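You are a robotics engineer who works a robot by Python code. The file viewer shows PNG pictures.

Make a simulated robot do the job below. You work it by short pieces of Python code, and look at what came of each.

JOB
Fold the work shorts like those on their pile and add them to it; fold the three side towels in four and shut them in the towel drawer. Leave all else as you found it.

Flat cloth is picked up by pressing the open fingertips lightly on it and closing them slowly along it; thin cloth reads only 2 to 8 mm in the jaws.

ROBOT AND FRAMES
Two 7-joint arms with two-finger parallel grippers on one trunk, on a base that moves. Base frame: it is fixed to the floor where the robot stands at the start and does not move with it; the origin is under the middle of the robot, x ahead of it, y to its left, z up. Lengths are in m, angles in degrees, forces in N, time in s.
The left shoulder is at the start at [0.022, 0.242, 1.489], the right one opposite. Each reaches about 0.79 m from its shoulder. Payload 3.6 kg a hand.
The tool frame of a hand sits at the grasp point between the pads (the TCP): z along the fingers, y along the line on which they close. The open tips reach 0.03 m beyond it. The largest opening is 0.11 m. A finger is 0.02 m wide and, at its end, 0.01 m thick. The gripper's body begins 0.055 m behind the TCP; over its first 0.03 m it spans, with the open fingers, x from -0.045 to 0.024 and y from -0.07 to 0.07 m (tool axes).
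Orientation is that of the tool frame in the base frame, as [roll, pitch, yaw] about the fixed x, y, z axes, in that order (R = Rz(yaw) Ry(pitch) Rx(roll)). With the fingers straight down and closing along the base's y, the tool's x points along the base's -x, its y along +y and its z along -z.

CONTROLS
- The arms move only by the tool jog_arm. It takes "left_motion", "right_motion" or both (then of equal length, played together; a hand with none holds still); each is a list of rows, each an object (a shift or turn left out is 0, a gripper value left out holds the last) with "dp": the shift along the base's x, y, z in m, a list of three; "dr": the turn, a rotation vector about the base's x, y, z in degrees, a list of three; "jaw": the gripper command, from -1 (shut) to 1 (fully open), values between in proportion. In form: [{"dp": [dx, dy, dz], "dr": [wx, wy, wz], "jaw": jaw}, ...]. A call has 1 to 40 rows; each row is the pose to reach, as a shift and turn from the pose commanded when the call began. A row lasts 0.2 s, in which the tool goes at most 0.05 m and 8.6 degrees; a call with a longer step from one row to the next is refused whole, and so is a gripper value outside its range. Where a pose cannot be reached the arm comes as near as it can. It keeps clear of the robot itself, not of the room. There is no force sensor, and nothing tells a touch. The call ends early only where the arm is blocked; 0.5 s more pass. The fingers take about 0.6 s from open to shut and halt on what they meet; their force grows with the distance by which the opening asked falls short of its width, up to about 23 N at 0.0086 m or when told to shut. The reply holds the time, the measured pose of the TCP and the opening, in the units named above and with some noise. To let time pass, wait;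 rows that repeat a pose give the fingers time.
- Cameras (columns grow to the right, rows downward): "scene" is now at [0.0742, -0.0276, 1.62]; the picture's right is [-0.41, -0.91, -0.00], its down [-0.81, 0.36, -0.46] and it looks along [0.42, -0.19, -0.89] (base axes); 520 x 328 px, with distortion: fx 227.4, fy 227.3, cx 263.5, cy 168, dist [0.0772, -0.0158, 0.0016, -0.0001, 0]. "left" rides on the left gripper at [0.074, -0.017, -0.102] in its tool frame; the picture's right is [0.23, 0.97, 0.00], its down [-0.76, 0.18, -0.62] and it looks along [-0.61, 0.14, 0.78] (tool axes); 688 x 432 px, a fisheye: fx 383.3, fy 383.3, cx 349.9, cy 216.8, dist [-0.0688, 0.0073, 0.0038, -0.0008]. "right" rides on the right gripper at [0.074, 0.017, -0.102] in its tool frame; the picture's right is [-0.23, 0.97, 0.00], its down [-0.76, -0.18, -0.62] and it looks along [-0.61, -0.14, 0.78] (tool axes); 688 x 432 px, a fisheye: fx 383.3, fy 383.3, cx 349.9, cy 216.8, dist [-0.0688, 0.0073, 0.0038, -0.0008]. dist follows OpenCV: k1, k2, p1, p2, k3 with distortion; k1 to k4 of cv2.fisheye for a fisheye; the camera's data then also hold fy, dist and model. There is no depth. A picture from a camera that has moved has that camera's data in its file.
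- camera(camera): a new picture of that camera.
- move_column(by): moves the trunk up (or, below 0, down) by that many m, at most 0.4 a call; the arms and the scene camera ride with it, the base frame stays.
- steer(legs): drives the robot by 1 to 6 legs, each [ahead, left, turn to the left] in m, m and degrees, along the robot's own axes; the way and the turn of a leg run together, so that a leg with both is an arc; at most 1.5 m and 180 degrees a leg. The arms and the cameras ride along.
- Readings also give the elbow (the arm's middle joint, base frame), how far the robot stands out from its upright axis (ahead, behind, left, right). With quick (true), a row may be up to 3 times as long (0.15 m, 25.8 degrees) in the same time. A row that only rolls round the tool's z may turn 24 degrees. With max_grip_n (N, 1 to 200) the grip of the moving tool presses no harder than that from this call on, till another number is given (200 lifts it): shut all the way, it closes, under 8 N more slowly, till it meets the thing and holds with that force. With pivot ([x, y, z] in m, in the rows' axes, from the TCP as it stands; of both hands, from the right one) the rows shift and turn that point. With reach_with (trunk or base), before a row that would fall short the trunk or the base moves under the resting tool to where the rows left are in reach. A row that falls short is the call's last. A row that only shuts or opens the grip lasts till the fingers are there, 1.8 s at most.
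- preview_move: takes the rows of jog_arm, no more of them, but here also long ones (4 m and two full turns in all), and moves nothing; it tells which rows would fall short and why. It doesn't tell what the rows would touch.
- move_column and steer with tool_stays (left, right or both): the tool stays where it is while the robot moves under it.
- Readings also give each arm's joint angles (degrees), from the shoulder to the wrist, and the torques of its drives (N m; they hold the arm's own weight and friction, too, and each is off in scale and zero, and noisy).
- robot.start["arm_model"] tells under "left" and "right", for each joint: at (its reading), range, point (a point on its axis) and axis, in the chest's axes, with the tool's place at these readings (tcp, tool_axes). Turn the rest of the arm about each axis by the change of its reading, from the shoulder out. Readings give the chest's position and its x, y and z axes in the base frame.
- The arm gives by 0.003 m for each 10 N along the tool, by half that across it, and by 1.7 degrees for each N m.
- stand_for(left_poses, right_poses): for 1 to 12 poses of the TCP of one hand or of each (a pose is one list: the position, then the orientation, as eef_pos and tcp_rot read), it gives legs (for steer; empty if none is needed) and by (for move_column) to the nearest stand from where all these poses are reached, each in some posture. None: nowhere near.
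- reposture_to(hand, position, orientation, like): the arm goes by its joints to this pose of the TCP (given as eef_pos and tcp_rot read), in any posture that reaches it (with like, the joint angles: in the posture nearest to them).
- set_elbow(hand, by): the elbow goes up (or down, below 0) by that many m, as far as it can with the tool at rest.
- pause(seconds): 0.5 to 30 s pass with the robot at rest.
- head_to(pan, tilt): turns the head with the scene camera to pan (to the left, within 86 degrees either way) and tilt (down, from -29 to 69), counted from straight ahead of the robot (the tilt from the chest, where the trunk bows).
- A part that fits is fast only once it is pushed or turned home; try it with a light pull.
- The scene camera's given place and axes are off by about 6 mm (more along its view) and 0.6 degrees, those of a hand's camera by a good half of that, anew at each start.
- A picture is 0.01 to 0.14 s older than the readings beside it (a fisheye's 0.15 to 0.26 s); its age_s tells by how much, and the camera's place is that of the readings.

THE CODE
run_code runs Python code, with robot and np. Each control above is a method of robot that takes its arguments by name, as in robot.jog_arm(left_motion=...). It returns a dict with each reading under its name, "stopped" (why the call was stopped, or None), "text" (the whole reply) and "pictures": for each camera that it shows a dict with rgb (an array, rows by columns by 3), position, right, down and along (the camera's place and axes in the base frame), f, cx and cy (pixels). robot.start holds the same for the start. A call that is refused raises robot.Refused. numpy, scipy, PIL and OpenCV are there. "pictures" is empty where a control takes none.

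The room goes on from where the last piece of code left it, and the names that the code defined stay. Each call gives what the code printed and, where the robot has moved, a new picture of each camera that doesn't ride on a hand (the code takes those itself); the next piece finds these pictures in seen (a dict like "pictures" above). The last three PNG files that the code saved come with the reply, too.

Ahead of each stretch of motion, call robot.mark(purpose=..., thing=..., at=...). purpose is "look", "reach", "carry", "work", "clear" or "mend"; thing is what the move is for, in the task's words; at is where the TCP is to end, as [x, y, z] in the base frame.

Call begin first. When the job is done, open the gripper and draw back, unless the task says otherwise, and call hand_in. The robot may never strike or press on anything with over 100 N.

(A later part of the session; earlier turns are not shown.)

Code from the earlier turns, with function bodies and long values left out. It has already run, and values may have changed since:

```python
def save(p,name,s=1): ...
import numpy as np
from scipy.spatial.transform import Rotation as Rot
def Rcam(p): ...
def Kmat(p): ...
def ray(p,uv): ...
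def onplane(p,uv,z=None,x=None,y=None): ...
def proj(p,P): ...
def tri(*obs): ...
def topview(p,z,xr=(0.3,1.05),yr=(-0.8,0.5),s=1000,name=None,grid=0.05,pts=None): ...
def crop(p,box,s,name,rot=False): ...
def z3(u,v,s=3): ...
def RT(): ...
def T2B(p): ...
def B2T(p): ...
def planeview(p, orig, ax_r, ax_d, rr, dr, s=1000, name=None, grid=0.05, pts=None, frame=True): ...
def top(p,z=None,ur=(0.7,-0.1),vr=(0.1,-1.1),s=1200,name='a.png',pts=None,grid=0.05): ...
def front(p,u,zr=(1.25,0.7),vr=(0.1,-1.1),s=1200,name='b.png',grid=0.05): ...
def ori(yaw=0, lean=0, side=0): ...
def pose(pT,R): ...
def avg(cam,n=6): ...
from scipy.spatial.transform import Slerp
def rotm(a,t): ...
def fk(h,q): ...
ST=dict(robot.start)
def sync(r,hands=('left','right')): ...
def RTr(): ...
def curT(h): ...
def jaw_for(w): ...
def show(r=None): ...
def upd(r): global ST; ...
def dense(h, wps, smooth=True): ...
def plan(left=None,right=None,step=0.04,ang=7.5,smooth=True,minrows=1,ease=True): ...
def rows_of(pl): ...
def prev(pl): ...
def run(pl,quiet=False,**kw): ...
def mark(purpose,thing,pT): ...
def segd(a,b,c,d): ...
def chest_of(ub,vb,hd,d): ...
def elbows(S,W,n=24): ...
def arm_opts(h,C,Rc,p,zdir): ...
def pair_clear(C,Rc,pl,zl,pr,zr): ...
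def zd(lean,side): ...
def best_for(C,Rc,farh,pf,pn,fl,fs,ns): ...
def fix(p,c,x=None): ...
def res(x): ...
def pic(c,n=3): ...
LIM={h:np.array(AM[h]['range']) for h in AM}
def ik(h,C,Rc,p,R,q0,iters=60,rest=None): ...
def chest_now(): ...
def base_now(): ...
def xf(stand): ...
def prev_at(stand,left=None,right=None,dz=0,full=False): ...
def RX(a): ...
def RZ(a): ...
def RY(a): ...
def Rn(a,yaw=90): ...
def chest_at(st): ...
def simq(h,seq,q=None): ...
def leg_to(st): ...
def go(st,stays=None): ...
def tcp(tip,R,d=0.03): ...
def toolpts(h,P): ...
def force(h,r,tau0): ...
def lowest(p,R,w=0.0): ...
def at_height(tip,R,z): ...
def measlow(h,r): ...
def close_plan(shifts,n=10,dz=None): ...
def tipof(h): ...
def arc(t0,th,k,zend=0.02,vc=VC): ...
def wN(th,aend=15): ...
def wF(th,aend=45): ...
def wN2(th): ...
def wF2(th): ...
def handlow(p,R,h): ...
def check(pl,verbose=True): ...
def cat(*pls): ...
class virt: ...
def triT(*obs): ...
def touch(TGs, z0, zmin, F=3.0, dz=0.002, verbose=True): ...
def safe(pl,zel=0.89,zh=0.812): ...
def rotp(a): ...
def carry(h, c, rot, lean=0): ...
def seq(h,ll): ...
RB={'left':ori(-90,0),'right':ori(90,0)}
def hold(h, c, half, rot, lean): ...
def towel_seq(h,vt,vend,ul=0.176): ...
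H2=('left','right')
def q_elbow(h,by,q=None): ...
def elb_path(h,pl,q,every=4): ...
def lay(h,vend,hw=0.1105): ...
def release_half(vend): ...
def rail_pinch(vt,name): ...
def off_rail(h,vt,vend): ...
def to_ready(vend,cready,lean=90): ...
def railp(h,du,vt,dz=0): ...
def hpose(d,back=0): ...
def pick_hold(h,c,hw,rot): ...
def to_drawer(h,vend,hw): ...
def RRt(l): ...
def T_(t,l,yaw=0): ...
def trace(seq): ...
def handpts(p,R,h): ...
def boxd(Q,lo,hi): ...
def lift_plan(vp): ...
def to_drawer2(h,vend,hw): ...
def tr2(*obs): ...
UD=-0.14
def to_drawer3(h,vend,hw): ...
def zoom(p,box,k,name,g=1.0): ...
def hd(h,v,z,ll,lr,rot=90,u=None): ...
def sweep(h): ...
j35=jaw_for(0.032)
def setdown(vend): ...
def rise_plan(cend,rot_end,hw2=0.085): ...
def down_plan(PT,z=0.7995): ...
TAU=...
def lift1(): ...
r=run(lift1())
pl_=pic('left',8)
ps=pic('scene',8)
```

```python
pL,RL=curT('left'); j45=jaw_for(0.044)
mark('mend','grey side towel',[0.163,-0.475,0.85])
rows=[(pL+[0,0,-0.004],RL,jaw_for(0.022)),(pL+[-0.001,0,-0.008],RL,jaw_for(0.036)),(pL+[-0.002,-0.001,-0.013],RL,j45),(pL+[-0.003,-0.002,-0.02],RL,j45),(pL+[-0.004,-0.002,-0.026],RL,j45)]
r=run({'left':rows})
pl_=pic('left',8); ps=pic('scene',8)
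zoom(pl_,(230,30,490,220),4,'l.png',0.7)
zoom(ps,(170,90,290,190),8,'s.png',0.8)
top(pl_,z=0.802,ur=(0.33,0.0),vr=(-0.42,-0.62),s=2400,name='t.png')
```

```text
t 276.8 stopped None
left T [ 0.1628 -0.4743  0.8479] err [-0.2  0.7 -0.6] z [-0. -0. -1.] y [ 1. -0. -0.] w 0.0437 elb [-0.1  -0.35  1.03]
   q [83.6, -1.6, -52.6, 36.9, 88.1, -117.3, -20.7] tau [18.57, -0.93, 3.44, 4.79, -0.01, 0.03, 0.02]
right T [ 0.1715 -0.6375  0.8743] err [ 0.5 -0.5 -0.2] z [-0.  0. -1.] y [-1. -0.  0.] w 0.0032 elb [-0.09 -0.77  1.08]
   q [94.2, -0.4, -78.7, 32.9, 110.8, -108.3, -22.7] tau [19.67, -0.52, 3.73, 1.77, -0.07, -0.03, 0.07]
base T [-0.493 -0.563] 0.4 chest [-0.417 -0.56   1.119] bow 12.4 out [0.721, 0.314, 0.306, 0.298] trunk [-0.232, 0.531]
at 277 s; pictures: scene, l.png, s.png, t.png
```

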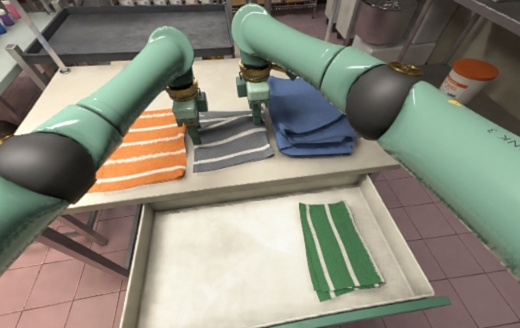

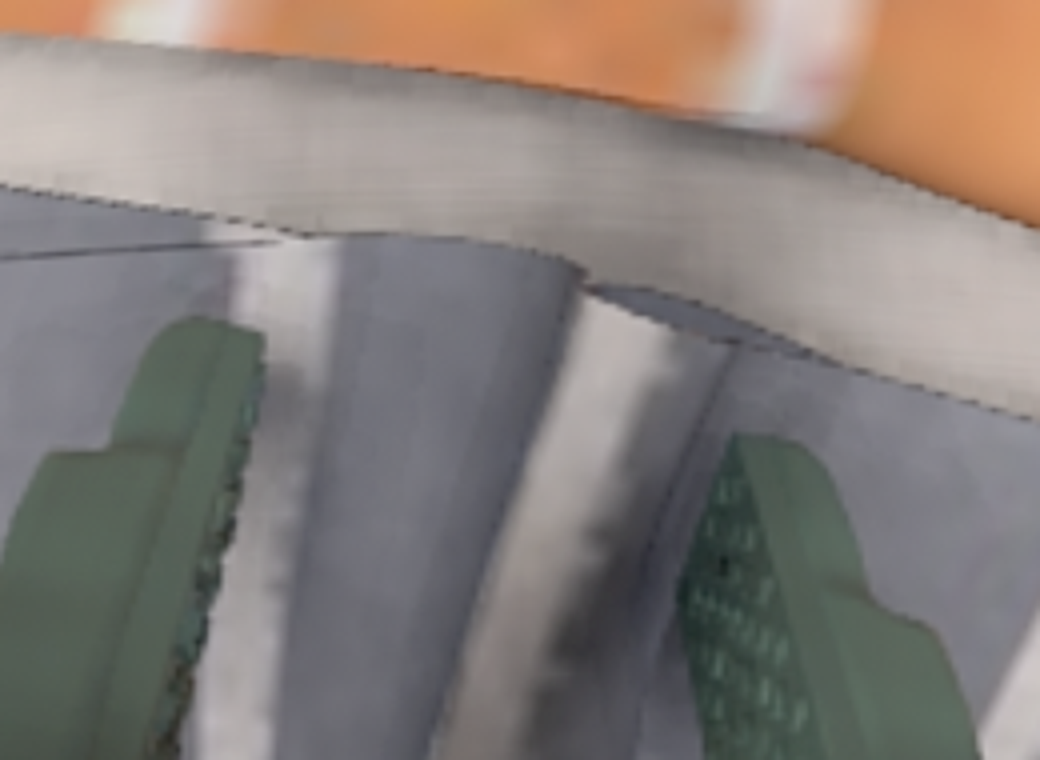

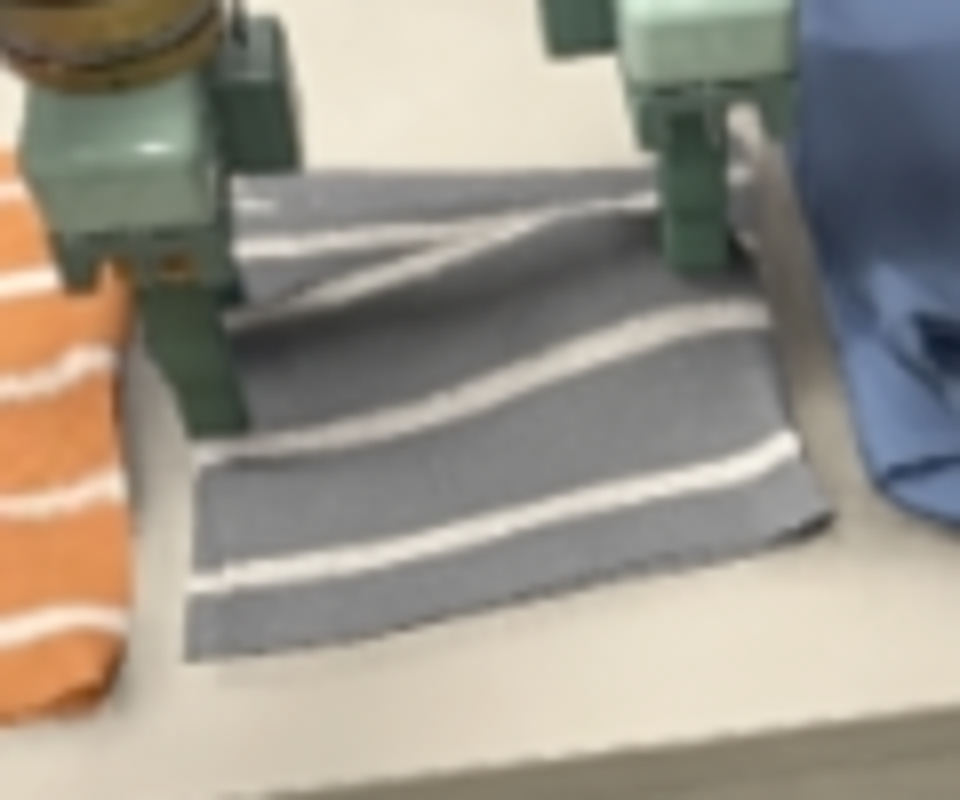

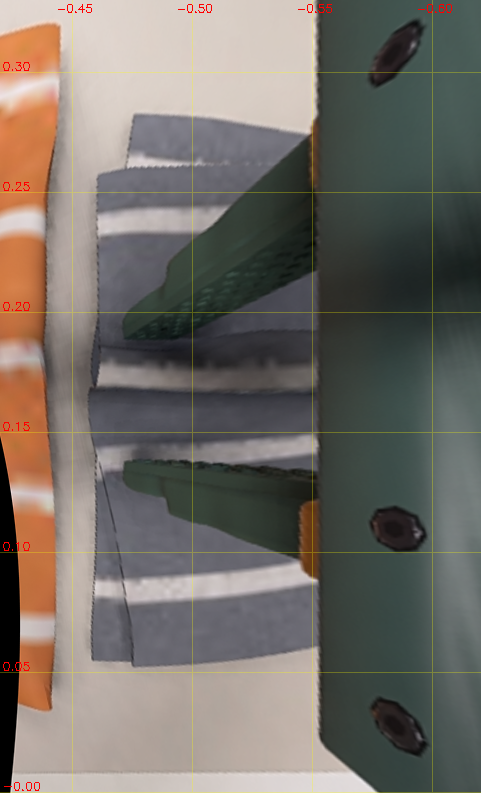

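```python
def line_hit(pa,uv1,uv2,pb,uv):
    d1=np.ravel(ray(pa,np.array(uv1,float))); d2=np.ravel(ray(pa,np.array(uv2,float))); n=np.cross(d1,d2)
    o=np.array(pb['position']); d=np.ravel(ray(pb,np.array(uv,float))); t=n@(np.array(pa['position'])-o)/(n@d)
    return B2T(o+t*d).round(4)
print('centre stripe',line_hit(pl_,(230+625/4,30+330/4),(230+490/4,30+700/4),ps,(170+245/8-0.5,90+320/8-0.5)))
print('near stripe 1',line_hit(pl_,(230+285/4,30+280/4),(230+240/4,30+700/4),ps,(170+260/8-0.5,90+448/8-0.5)))
print(tipof('left'))
```

```text
centre stripe [ 0.1664 -0.4872  0.8343]
near stripe 1 [ 0.1403 -0.4849  0.7999]
[ 0.163  -0.475   0.8185]
at 277 s; pictures: none, as the robot has not moved
```

```python
pL,RL=curT('left')
tg=np.array([0.1655,-0.476,0.836])
rows=[(pL+(tg-pL)*0.5,RL,j45),(tg,RL,jaw_for(0.04))]+[(tg+[0,0,0.0001*i],RL,jaw_for(w)) for i,w in enumerate((0.032,0.024,0.016,0.008,0.0))]+[(tg+[0,0,0.0005],RL,-1.0)]
mark('mend','grey side towel',tg)
r=run({'left':rows})
pl_=pic('left',8)
zoom(pl_,(230,30,490,220),4,'l.png',0.7)
top(pl_,z=0.802,ur=(0.33,0.0),vr=(-0.42,-0.62),s=2400,name='t.png')
```

```text
t 279.9 stopped None
left T [ 0.1646 -0.4769  0.8371] err [-0.9 -0.9  0.6] z [ 0.   -0.01 -1.  ] y [1. 0. 0.] w 0.0048 elb [-0.1  -0.35  1.03]
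   q [83.5, -2.6, -53.0, 34.0, 86.0, -113.8, -23.8] tau [17.55, -1.06, 3.08, 4.42, 0.06, -0.04, 0.06]
right T [ 0.1713 -0.6376  0.8743] err [ 0.3 -0.6 -0.2] z [-0.  0. -1.] y [-1. -0.  0.] w 0.0032 elb [-0.09 -0.77  1.08]
   q [94.2, -0.4, -78.7, 32.9, 110.8, -108.3, -22.8] tau [19.67, -0.41, 3.86, 2.23, -0.03, -0.04, 0.05]
base T [-0.493 -0.563] 0.4 chest [-0.417 -0.56   1.119] bow 12.4 out [0.721, 0.314, 0.305, 0.298] trunk [-0.232, 0.531]
at 280 s; pictures: scene, l.png, t.png
```

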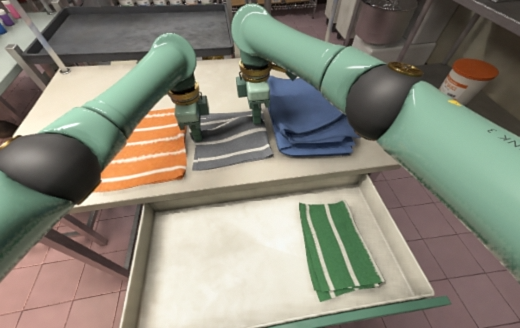

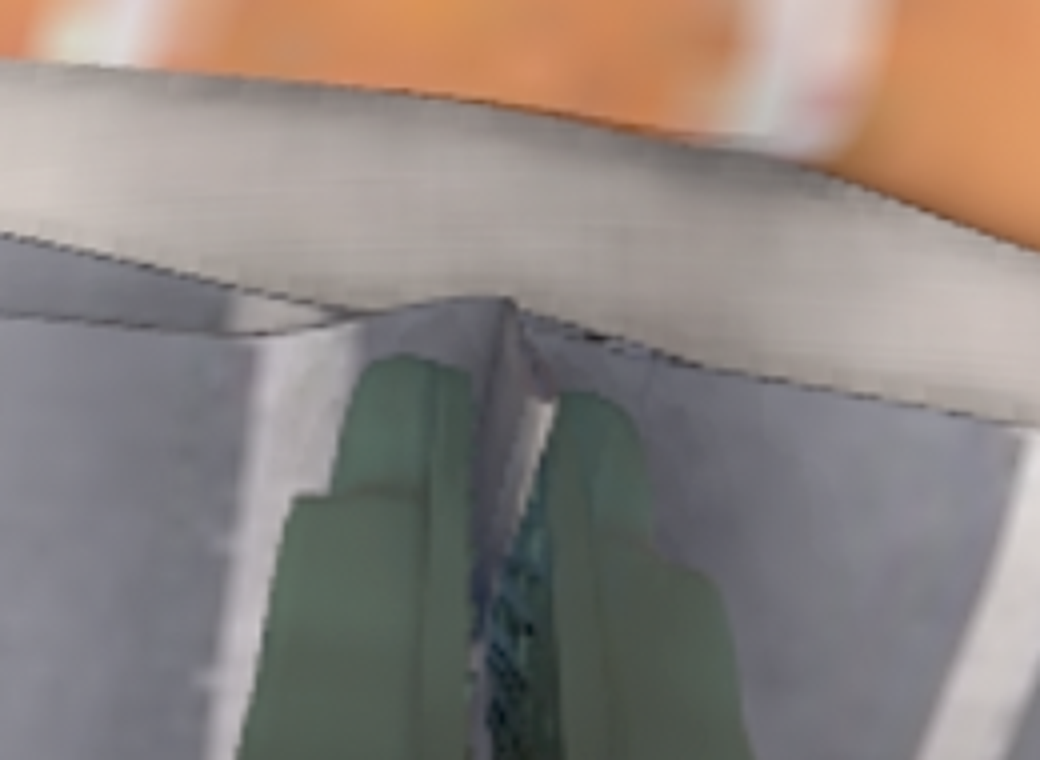

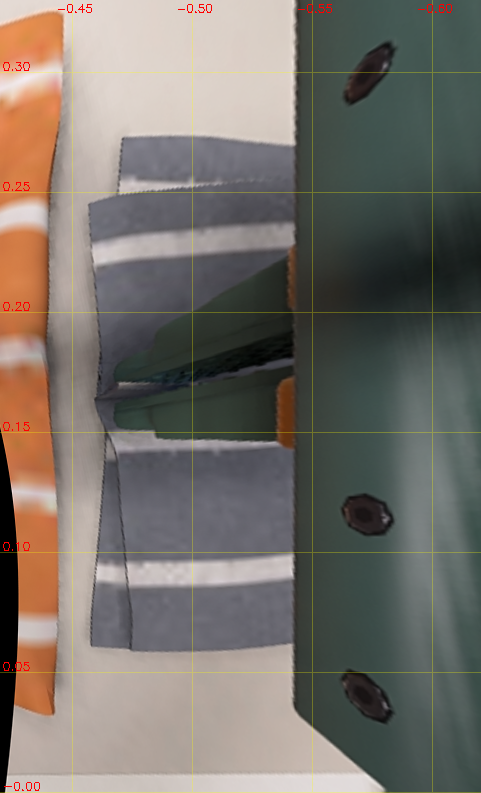

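```python
mark('carry','grey side towel',[0.165,-0.637,0.895])
pl=plan(left=[(np.array([0.162,-0.475,0.888]),RB['left'],-1.0)],right=[(np.array([0.165,-0.637,0.895]),RB['right'],-1.0)],step=0.018,ease=False)
r=run(pl)
pl_=pic('left',8); ps=pic('scene',8)
zoom(pl_,(180,30,540,260),3,'l.png',0.7)
zoom(ps,(170,90,290,190),8,'s.png',0.8)
```

```text
t 281.0 stopped None
left T [ 0.1621 -0.4746  0.8879] err [ 0.1  0.4 -0.1] z [ 0.   -0.01 -1.  ] y [1. 0. 0.] w 0.0044 elb [-0.1  -0.35  1.04]
   q [85.6, -0.6, -50.4, 41.2, 92.6, -125.3, -14.6] tau [19.5, -1.7, 3.72, 4.33, -0.05, -0.02, 0.0]
right T [ 0.1639 -0.6369  0.8948] err [-1.1  0.1 -0.2] z [ 0.  0. -1.] y [-1. -0. -0.] w 0.0032 elb [-0.09 -0.78  1.08]
   q [95.5, 2.1, -78.1, 38.8, 113.1, -112.0, -17.7] tau [19.7, -0.76, 4.26, 1.56, 0.1, -0.09, -0.01]
base T [-0.493 -0.563] 0.4 chest [-0.417 -0.56   1.119] bow 12.4 out [0.716, 0.314, 0.307, 0.301] trunk [-0.232, 0.531]
at 281 s; pictures: scene, l.png, s.png
```

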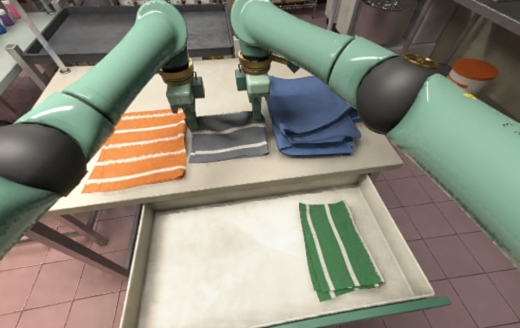

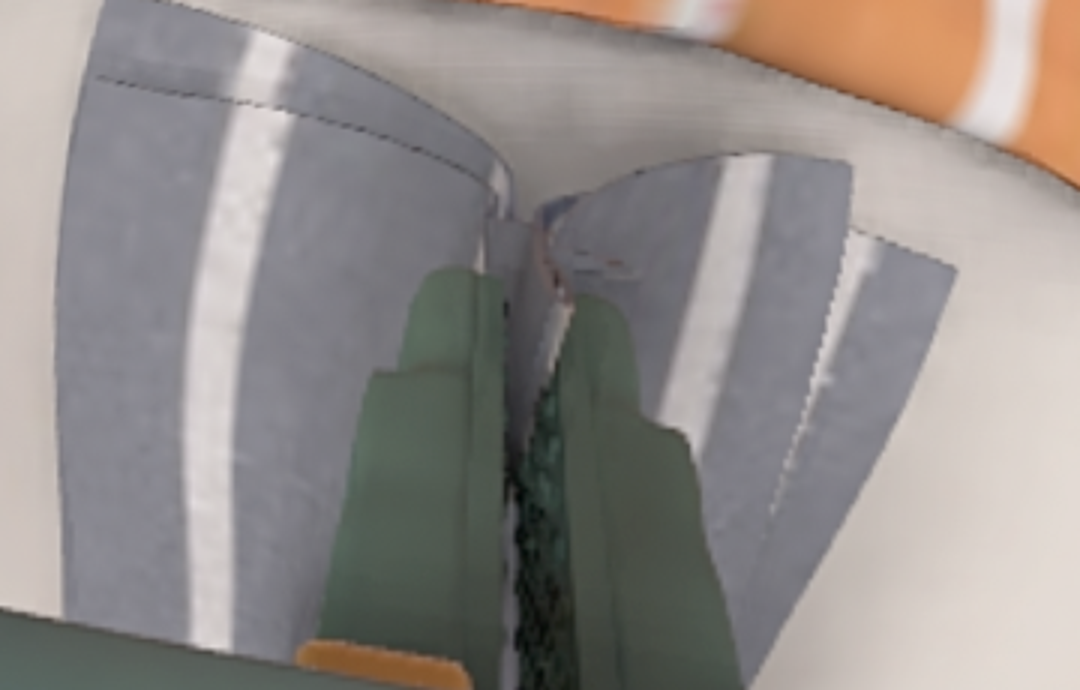

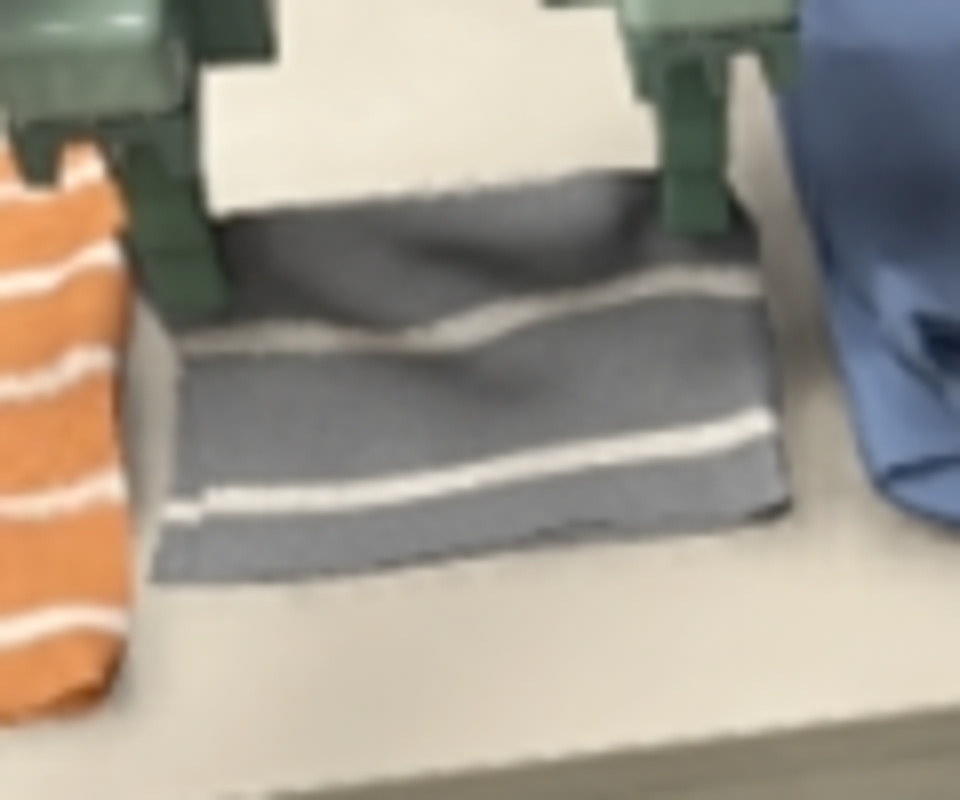

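```python
hw=0.081
def hl(h,c,rot,ll,lr,dzl=0.0):
    p,R=hold(h,c,hw,rot,ll if h=='left' else lr)
    return (p+[0,0,dzl if h=='left' else 0],R,-1.0)
LAY=(-0.56,-0.515,5.3)
f=xf(LAY); cpre,_=f([-0.10,-0.365,0.96],RB['left']); rotpre=70+base_now()[2]-LAY[2]; print(cpre,rotpre)
vp=-0.556
pl=plan(**{h:[hl(h,[0.15,vp+0.003,0.925],3,0,0,-0.007),hl(h,[0.10,vp+0.025,0.958],22,0,6,-0.007),hl(h,cpre,rotpre,0,19,-0.007)] for h in H2},step=0.035,ang=7)
ok=safe(pl); elb_path('left',pl,np.array(ST['left_joint angles']),3); elb_path('right',pl,np.array(ST['right_joint angles']),3)
def dense_at(stand,wps,h,n=3):
    out=[]; 
    for a,b in zip(wps[:-1],wps[1:]):
        sl=Slerp([0,1],Rot.concatenate([a[1],b[1]]))
        for s in np.linspace(0,1,n+1)[1:]: out.append((a[0]+(b[0]-a[0])*s,sl(s)))
    return out
W={h:[hl(h,[-0.10,-0.365,0.96],70,0,19),hd(h,-0.30,0.90,0,25,87)]+sweep(h) for h in H2}
f=xf(LAY)
full={h:[pl[h][i] for i in range(1,len(pl[h]),2)]+[pl[h][-1]]+[f(p,R)+(-1.0,) for p,R in dense_at(LAY,W[h],h)] for h in H2}
print(prev(full)); check(full); elb_path('left',full,np.array(ST['left_joint angles']),3)
```

```text
[-0.02216919 -0.45277206  0.96      ] 65.10000000000001
rows 13 | every row is in reach
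left lowest elbow [-0.093 -0.343  1.05 ] end [-0.14 -0.14  1.12] lowest hand part [ 0.091 -0.521  0.959] q end [ 101.   40.  -77.  126.  141. -126.  106.]
right lowest elbow [-0.087 -0.802  1.07 ] end [-0.09 -0.8   1.07] lowest hand part [ 0.233 -0.591  0.966] q end [  92.    5.  -66.   83.  110. -113.  -46.]
left [[-0.09, -0.34, 1.05], [-0.09, -0.29, 1.06], [-0.1, -0.22, 1.08], [-0.12, -0.17, 1.1], [-0.14, -0.14, 1.12]] [ 101.   40.  -77.  126.  141. -126.  106.] 0.0
right [[-0.08, -0.78, 1.09], [-0.08, -0.81, 1.12], [-0.08, -0.83, 1.11], [-0.09, -0.82, 1.09], [-0.09, -0.8, 1.07]] [  92.    5.  -66.   83.  110. -113.  -46.] 0.0003
rows 25 | every row is in reach
True
left lowest elbow [-0.113 -0.31   0.985] end [-0.12 -0.39  0.99] lowest hand part [-0.119 -0.694  0.79 ] q end [  79.   -7. -102.   93.  114. -127.  144.]
right lowest elbow [-0.16  -0.884  0.927] end [-0.17 -0.92  0.93] lowest hand part [-0.047 -0.7    0.79 ] q end [ 60.  26. -65.  95.  90. -94. -89.]
left [[-0.09, -0.33, 1.06], [-0.11, -0.21, 1.08], [-0.14, -0.14, 1.11], [-0.19, -0.09, 1.09], [-0.2, -0.08, 1.04], [-0.16, -0.15, 1.01], [-0.12, -0.23, 1.0], [-0.11, -0.31, 0.99], [-0.12, -0.39, 0.99]] [  79.   -7. -102.   93.  114. -127.  144.] 0.0
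at 281 s; pictures: scene
```

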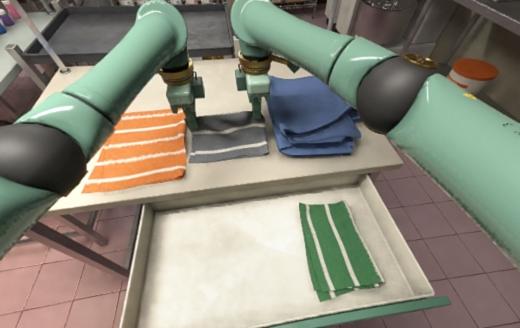

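```python
mark('carry','grey side towel',pl['right'][-1][0])
r=run(pl,quiet=True)
print(r['left_grip_width'],r['right_grip_width'])
pl_=pic('left',4); zoom(pl_,(180,0,540,260),3,'l.png',0.7)
mark('carry','grey side towel',[-0.025,-0.40,0.99])
r=go(LAY)
ps=pic('scene'); save(ps,'s.png',2)
pr=pic('right',4); pl_=pic('left',4)
zoom(pl_,(180,0,540,260),3,'l.png',0.7); zoom(pr,(180,0,540,260),3,'r.png',0.7)
```

```text
0.0044 0.0031
leg [-0.064  0.051  4.9  ] stopped None
t 286.2 stopped None
left T [-0.1751 -0.3347  0.9838] err [0. 0. 0.] z [-0. -0. -1.] y [ 0.34  0.94 -0.  ] w 0.0044 elb [-0.25 -0.06  1.13]
   q [104.4, 40.9, -80.1, 126.4, 139.6, -121.3, 102.6] tau [12.59, -0.34, 6.65, -0.43, 0.1, -0.04, 0.11]
right T [-0.0279 -0.4011  0.9896] err [0. 0. 0.] z [ 0.11  0.3  -0.95] y [-0.32 -0.89 -0.32] w 0.0031 elb [-0.13 -0.72  1.07]
   q [92.6, 5.2, -66.2, 82.4, 110.9, -112.6, -46.1] tau [16.34, -0.46, 7.07, 2.41, -0.06, 0.18, -0.06]
base T [-0.562 -0.512] 5.3 chest [-0.483 -0.505  1.119] bow 12.5 out [0.613, 0.284, 0.49, 0.312] trunk [-0.232, 0.531]
at 287 s; pictures: scene, s.png, l.png, r.png
```

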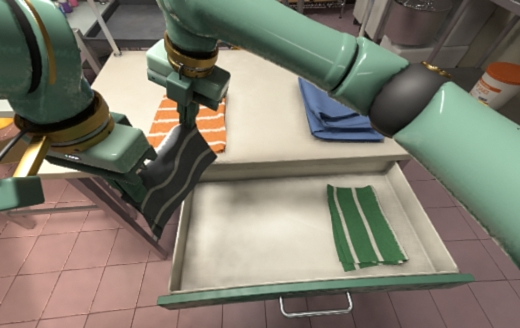

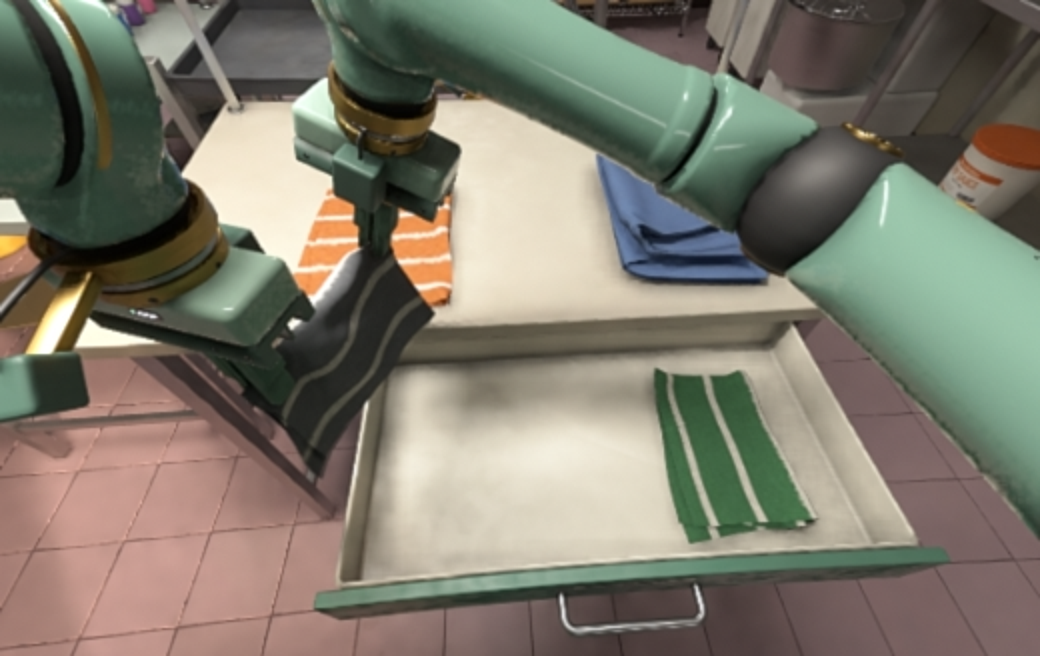

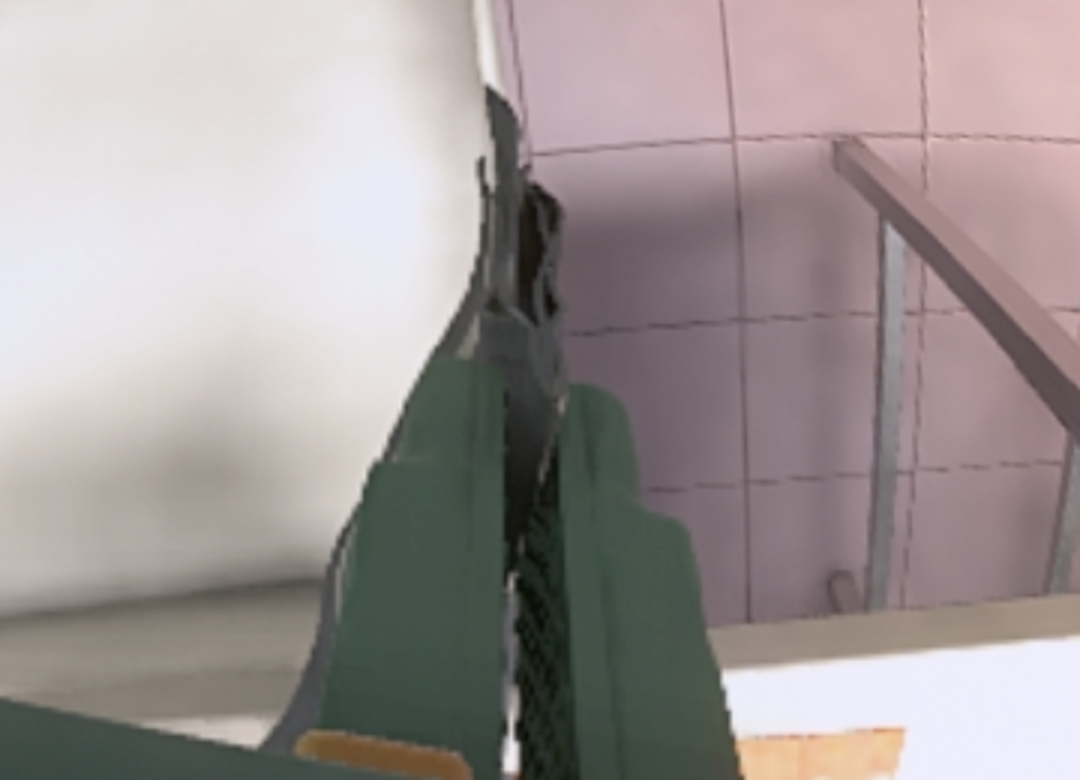

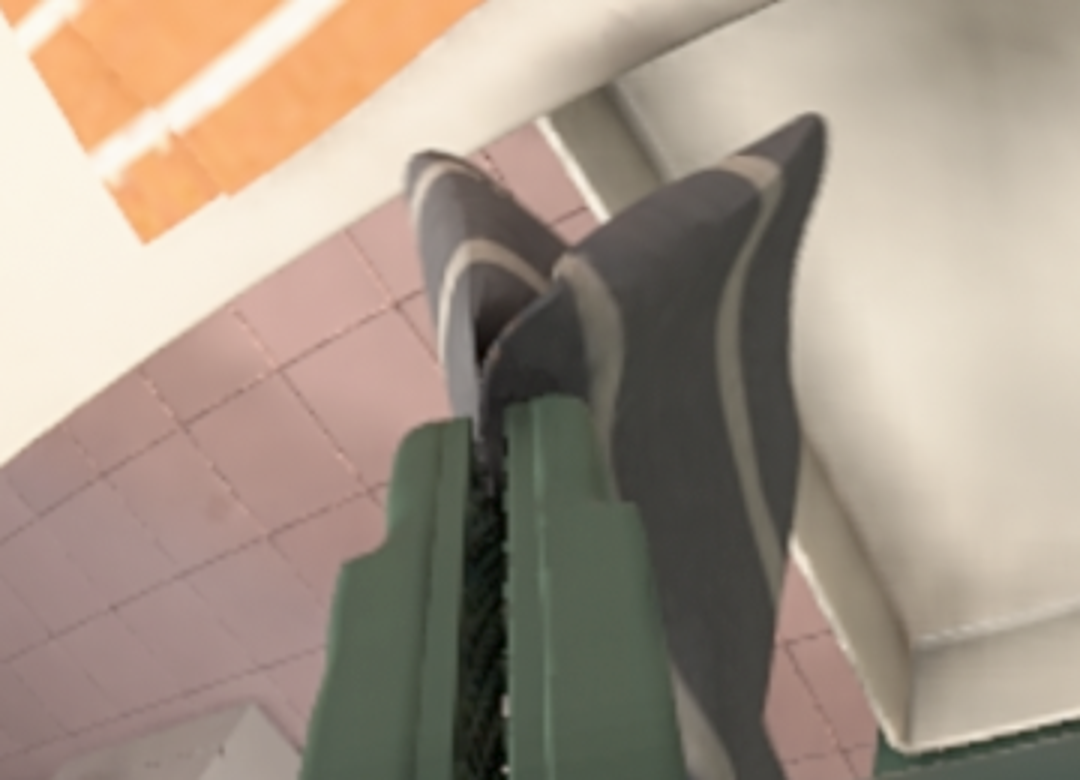

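```python
hw=0.083
def hd(h,v,z,ll,lr,rot=90,u=None):
    p,R=hold(h,[UD if u is None else u,v,z],hw,rot,ll if h=='left' else lr)
    return (p+([0,DVL,0] if h=='left' else [0,0,0]),R,-1.0)
DVL=0.005
pl=plan(**{h:[hd(h,-0.305,0.915,0,25,87,-0.135)]+sweep(h) for h in H2},step=[0.035,0.03,0.022,0.022,0.02,0.02],ang=7)
ok=safe(pl,zh=0.77,zel=0.87)
print('table',min(boxd(handpts(p,R,'right'),[0,-0.99,0.76],[0.595,0,0.805]) for p,R,j in pl['right']),'panel',min(boxd(handpts(p,R,'left'),[-0.30,-0.93,0.68],[-0.277,-0.325,0.76]) for p,R,j in pl['left']),'wall',min(boxd(handpts(p,R,h),[-0.28,-0.345,0.68],[0.02,-0.336,0.76]) for h in H2 for p,R,j in pl[h]))
if ok:
    mark('carry','grey side towel',pl['right'][-1][0])
    r=run(pl)
    pr=pic('right',6); pl_=pic('left',6)
    zoom(pr,(150,70,400,230),4,'r.png',0.6)
    zoom(pl_,(300,60,560,220),4,'l.png',0.6)
    top(pr,z=0.705,ur=(0.02,-0.28),vr=(-0.33,-0.62),s=2400,name='t.png')
```

```text
rows 20 | every row is in reach
left lowest elbow [-0.194 -0.269  1.   ] end [-0.2 -0.3  1. ] lowest hand part [-0.178 -0.609  0.79 ] q end [  82.   -8. -105.   94.  114. -122.  143.]
right lowest elbow [-0.197 -0.8    0.929] end [-0.21 -0.84  0.93] lowest hand part [-0.102 -0.604  0.789] q end [ 61.  27. -65.  95.  90. -94. -89.]
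table 0.03300000000000002 panel 0.04212998301090858 wall 0.026138087788651548
t 291.7 stopped None
left T [-0.2237 -0.526   0.761 ] err [-0.7 -1.3  0.6] z [-0.    0.32 -0.95] y [-0.    0.95  0.32] w 0.0044 elb [-0.2  -0.31  1.  ]
   q [82.3, -7.2, -105.3, 94.3, 114.0, -121.2, 142.6] tau [11.27, -3.69, 7.09, 2.14, 0.05, -0.1, 0.02]
right T [-0.0547 -0.5301  0.7607] err [ 2.3 -0.3  0.3] z [-0.    0.32 -0.95] y [-0.   -0.95 -0.32] w 0.0031 elb [-0.21 -0.84  0.93]
   q [61.7, 26.6, -66.5, 94.3, 90.7, -92.6, -89.0] tau [14.3, -0.35, 6.0, 4.98, 0.12, 0.16, 0.09]
base T [-0.562 -0.512] 5.3 chest [-0.483 -0.505  1.12 ] bow 12.4 out [0.597, 0.284, 0.302, 0.431] trunk [-0.232, 0.531]
at 292 s; pictures: scene, r.png, l.png, t.png
```

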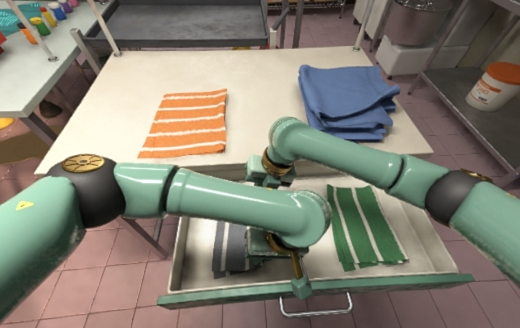

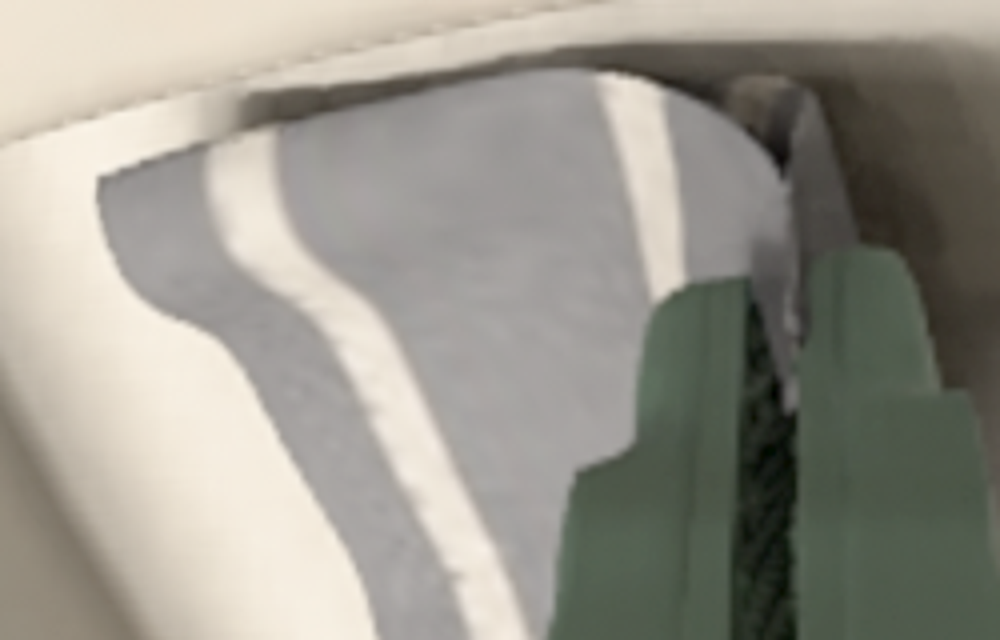

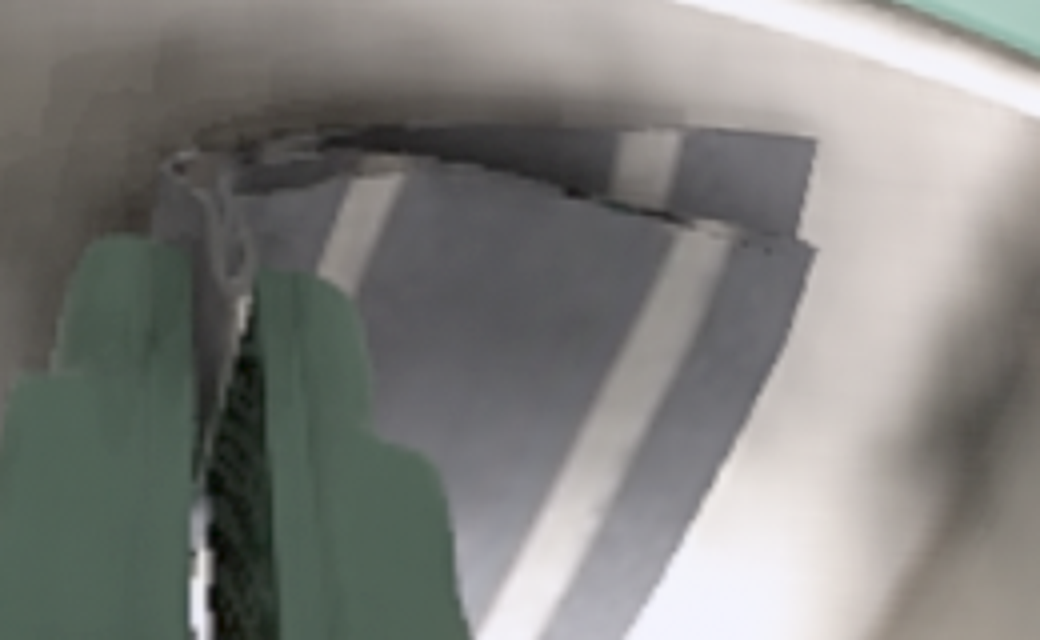

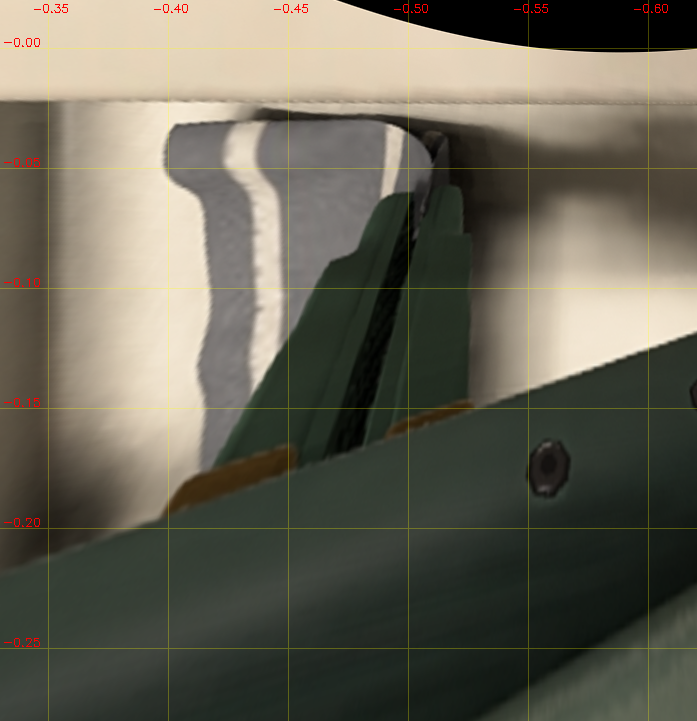

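```python
top(pl_,z=0.703,ur=(-0.1,-0.30),vr=(-0.36,-0.58),s=4000,name='t.png',grid=0.02)
ps=pic('scene',8); zoom(ps,(190,200,290,290),9,'s.png',0.7)
zoom(pl_,(440,70,530,140),12,'l.png',0.6)
```

```text
at 292 s; pictures: t.png, s.png, l.png
```

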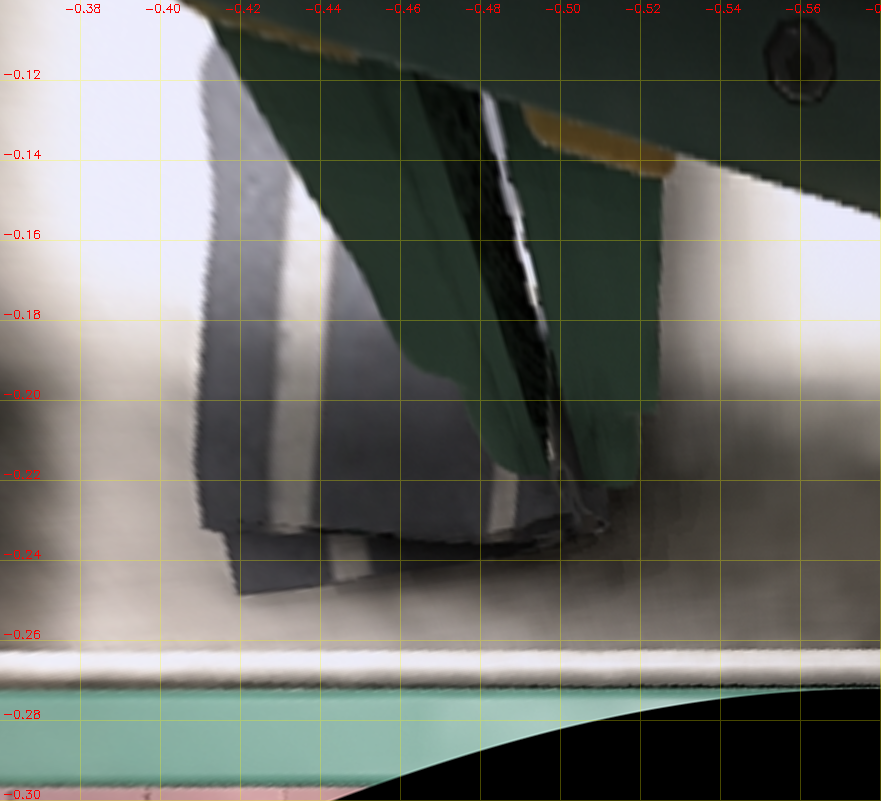

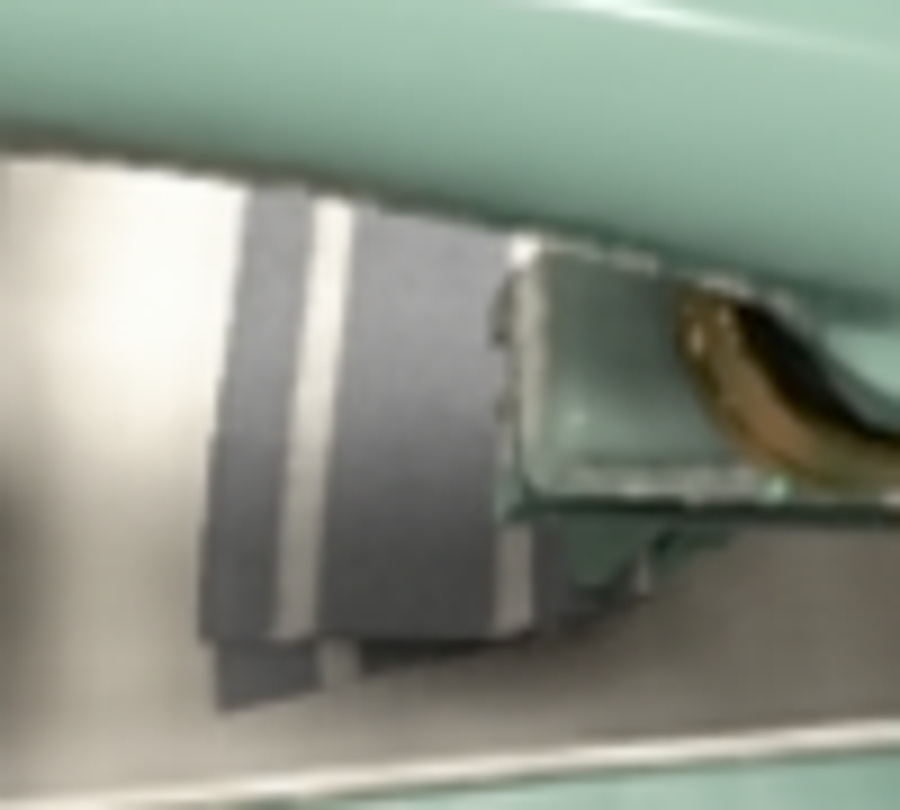

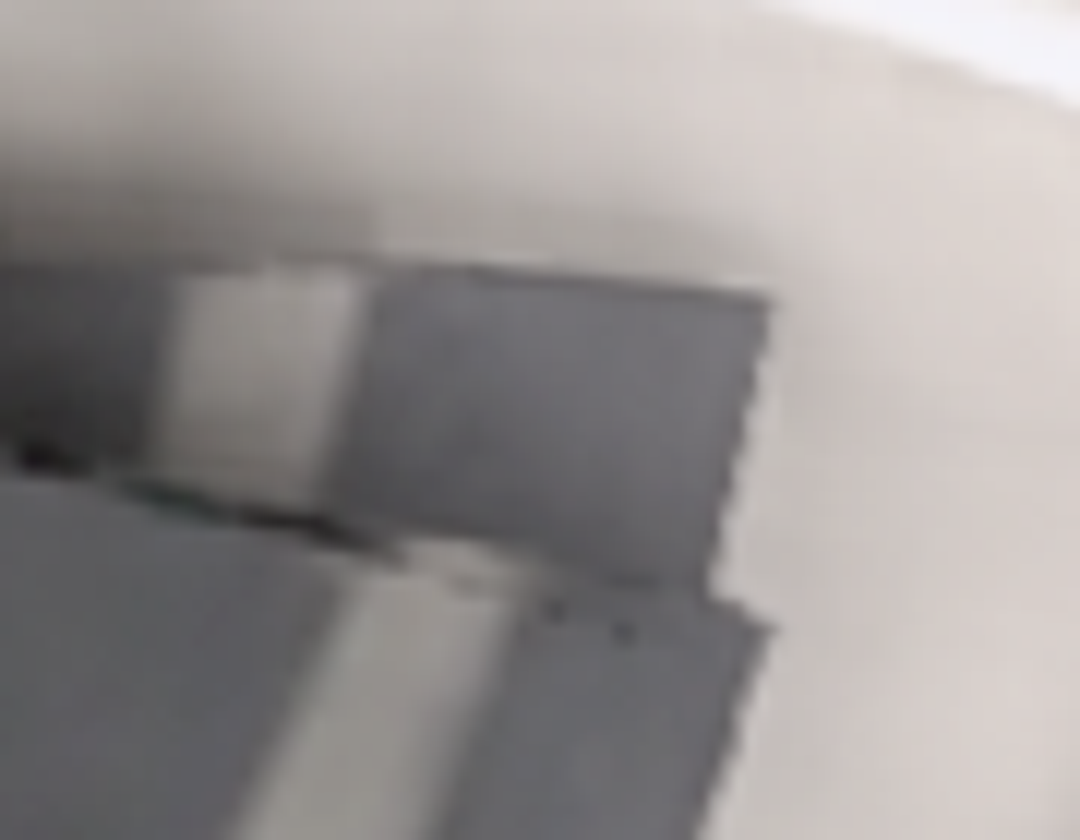

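```python
DVL=0.007
pl=plan(**{h:[hd(h,-0.60,0.73,19,19),hd(h,-0.652,0.718,19,19),hd(h,-0.68,0.719,15,15)] for h in H2},step=0.025)
print(prev(pl)); check(pl); print(LIM)
```

```text
rows 8 | left hand would fall short: row 5, 6, 7, 8 (row 5: joint 2 at its end (1 is at the shoulder); short by 0.007 m and 0.0 degrees; no clear posture reaches the last pose from here; it does with the base 0.0 m ahead and -0.1 to the left; it does with the tool turned by [-15.0, -3.0, 0.0] degrees about the base axes; with reach_with the robot looks for a place from which the rows are in reach)
False
left lowest elbow [-0.289 -0.383  0.905] end [-0.23 -0.38  0.97] lowest hand part [-0.178 -0.731  0.777] q end [  59.  -21.  -86.   66.   97. -140.  140.]
right lowest elbow [-0.209 -0.849  0.936] end [-0.26 -0.94  0.96] lowest hand part [-0.102 -0.738  0.777] q end [  56.   48.  -61.  101.   96.  -90. -104.]
{'left': array([[ -66.,  170.],
       [ -23.,  147.],
       [-147.,  147.],
       [   2.,  144.],
       [-164.,  164.],
       [-164.,  164.],
       [-172.,  172.]]), 'right': array([[ -66.,  170.],
       [ -23.,  147.],
       [-147.,  147.],
       [   2.,  144.],
       [-164.,  164.],
       [-164.,  164.],
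       [-172.,  172.]])}
at 292 s; pictures: scene
```

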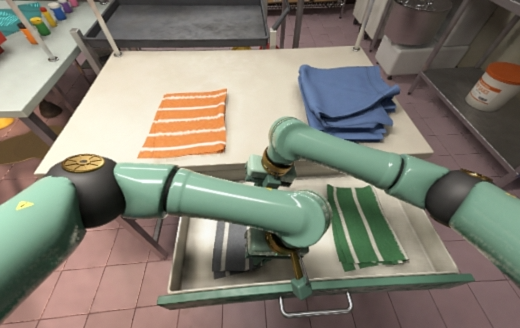

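```python
mark('carry','grey side towel',[-0.057,-0.65,0.76])
b=base_now()
r=go((b[0],b[1]-0.122,b[2]))
print(tipof('left'),tipof('right'))
def setdown(vend):
    p1=plan(**{h:[hd(h,vend,0.718,19,19)] for h in H2},step=0.012,ease=False)
    with virt(p1): p2=plan(**{h:[hd(h,vend-0.004,0.7185,19,19)[:2]+(j35,)] for h in H2},minrows=3,ease=False)
    pp=cat(p1,p2)
    with virt(pp): p3=plan(**{h:[hd(h,vend-0.027,0.721,13,14)[:2]+(j35,)] for h in H2},step=0.011,ease=False)
    return p1,cat(p2,p3)
p1,p2=setdown(-0.652)
pl=cat(p1,p2)
if safe(pl,zh=0.77,zel=0.87):
    mark('carry','grey side towel',p1['right'][-1][0]); r=run(p1,quiet=True)
    mark('clear','grey side towel',p2['right'][-1][0]); r=run(p2)
    pr=pic('right',4); pl_=pic('left',4)
    zoom(pr,(120,50,440,250),3,'r.png',0.6)
    zoom(pl_,(280,40,600,240),3,'l.png',0.6)
```

```text
leg [-0.011 -0.121  0.   ] stopped None
t 293.5 stopped None
left T [-0.2238 -0.6464  0.7602] err [0. 0. 0.] z [-0.    0.32 -0.95] y [-0.    0.95  0.32] w 0.0044 elb [-0.2  -0.43  1.01]
   q [82.4, -7.5, -105.5, 94.1, 114.3, -121.3, 142.7] tau [11.48, -2.8, 6.84, 2.64, 0.04, -0.15, 0.03]
right T [-0.0556 -0.6505  0.7619] err [0. 0. 0.] z [-0.    0.32 -0.95] y [-0.   -0.95 -0.32] w 0.0031 elb [-0.2  -0.96  0.94]
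   q [61.8, 26.6, -66.5, 94.2, 90.8, -92.7, -89.0] tau [14.11, 0.02, 6.05, 5.45, 0.04, 0.17, 0.09]
base T [-0.565 -0.634] 5.0 chest [-0.484 -0.627  1.121] bow 12.4 out [0.597, 0.296, 0.302, 0.431] trunk [-0.233, 0.53]
[-0.22385048 -0.63671354  0.73181744] [-0.05570171 -0.64081437  0.73351761]
rows 7 | every row is in reach
left lowest elbow [-0.208 -0.437  0.984] end [-0.21 -0.44  0.98] lowest hand part [-0.178 -0.739  0.776] q end [  78.   -9. -102.   90.  107. -118.  138.]
right lowest elbow [-0.213 -0.968  0.93 ] end [-0.21 -0.98  0.94] lowest hand part [-0.102 -0.746  0.776] q end [ 62.  30. -68.  96.  91. -95. -89.]
t 295.8 stopped None
left T [-0.2235 -0.6779  0.7495] err [-0.5  0.8 -0.7] z [-0.01  0.23 -0.97] y [-0.    0.97  0.23] w 0.0322 elb [-0.2  -0.43  0.99]
   q [78.5, -9.2, -102.7, 90.4, 107.7, -117.0, 138.0] tau [10.85, -3.47, 6.98, 3.01, -0.02, -0.05, 0.0]
right T [-0.0561 -0.6853  0.7486] err [ 0.9  1.  -1.5] z [-0.    0.24 -0.97] y [-0.   -0.97 -0.24] w 0.0322 elb [-0.21 -0.98  0.94]
   q [61.7, 30.3, -67.9, 95.7, 90.9, -95.2, -88.5] tau [13.78, 0.15, 6.29, 4.92, 0.17, 0.14, 0.0]
base T [-0.565 -0.633] 5.0 chest [-0.484 -0.627  1.121] bow 12.4 out [0.593, 0.296, 0.303, 0.449] trunk [-0.233, 0.53]
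at 296 s; pictures: scene, r.png, l.png
```

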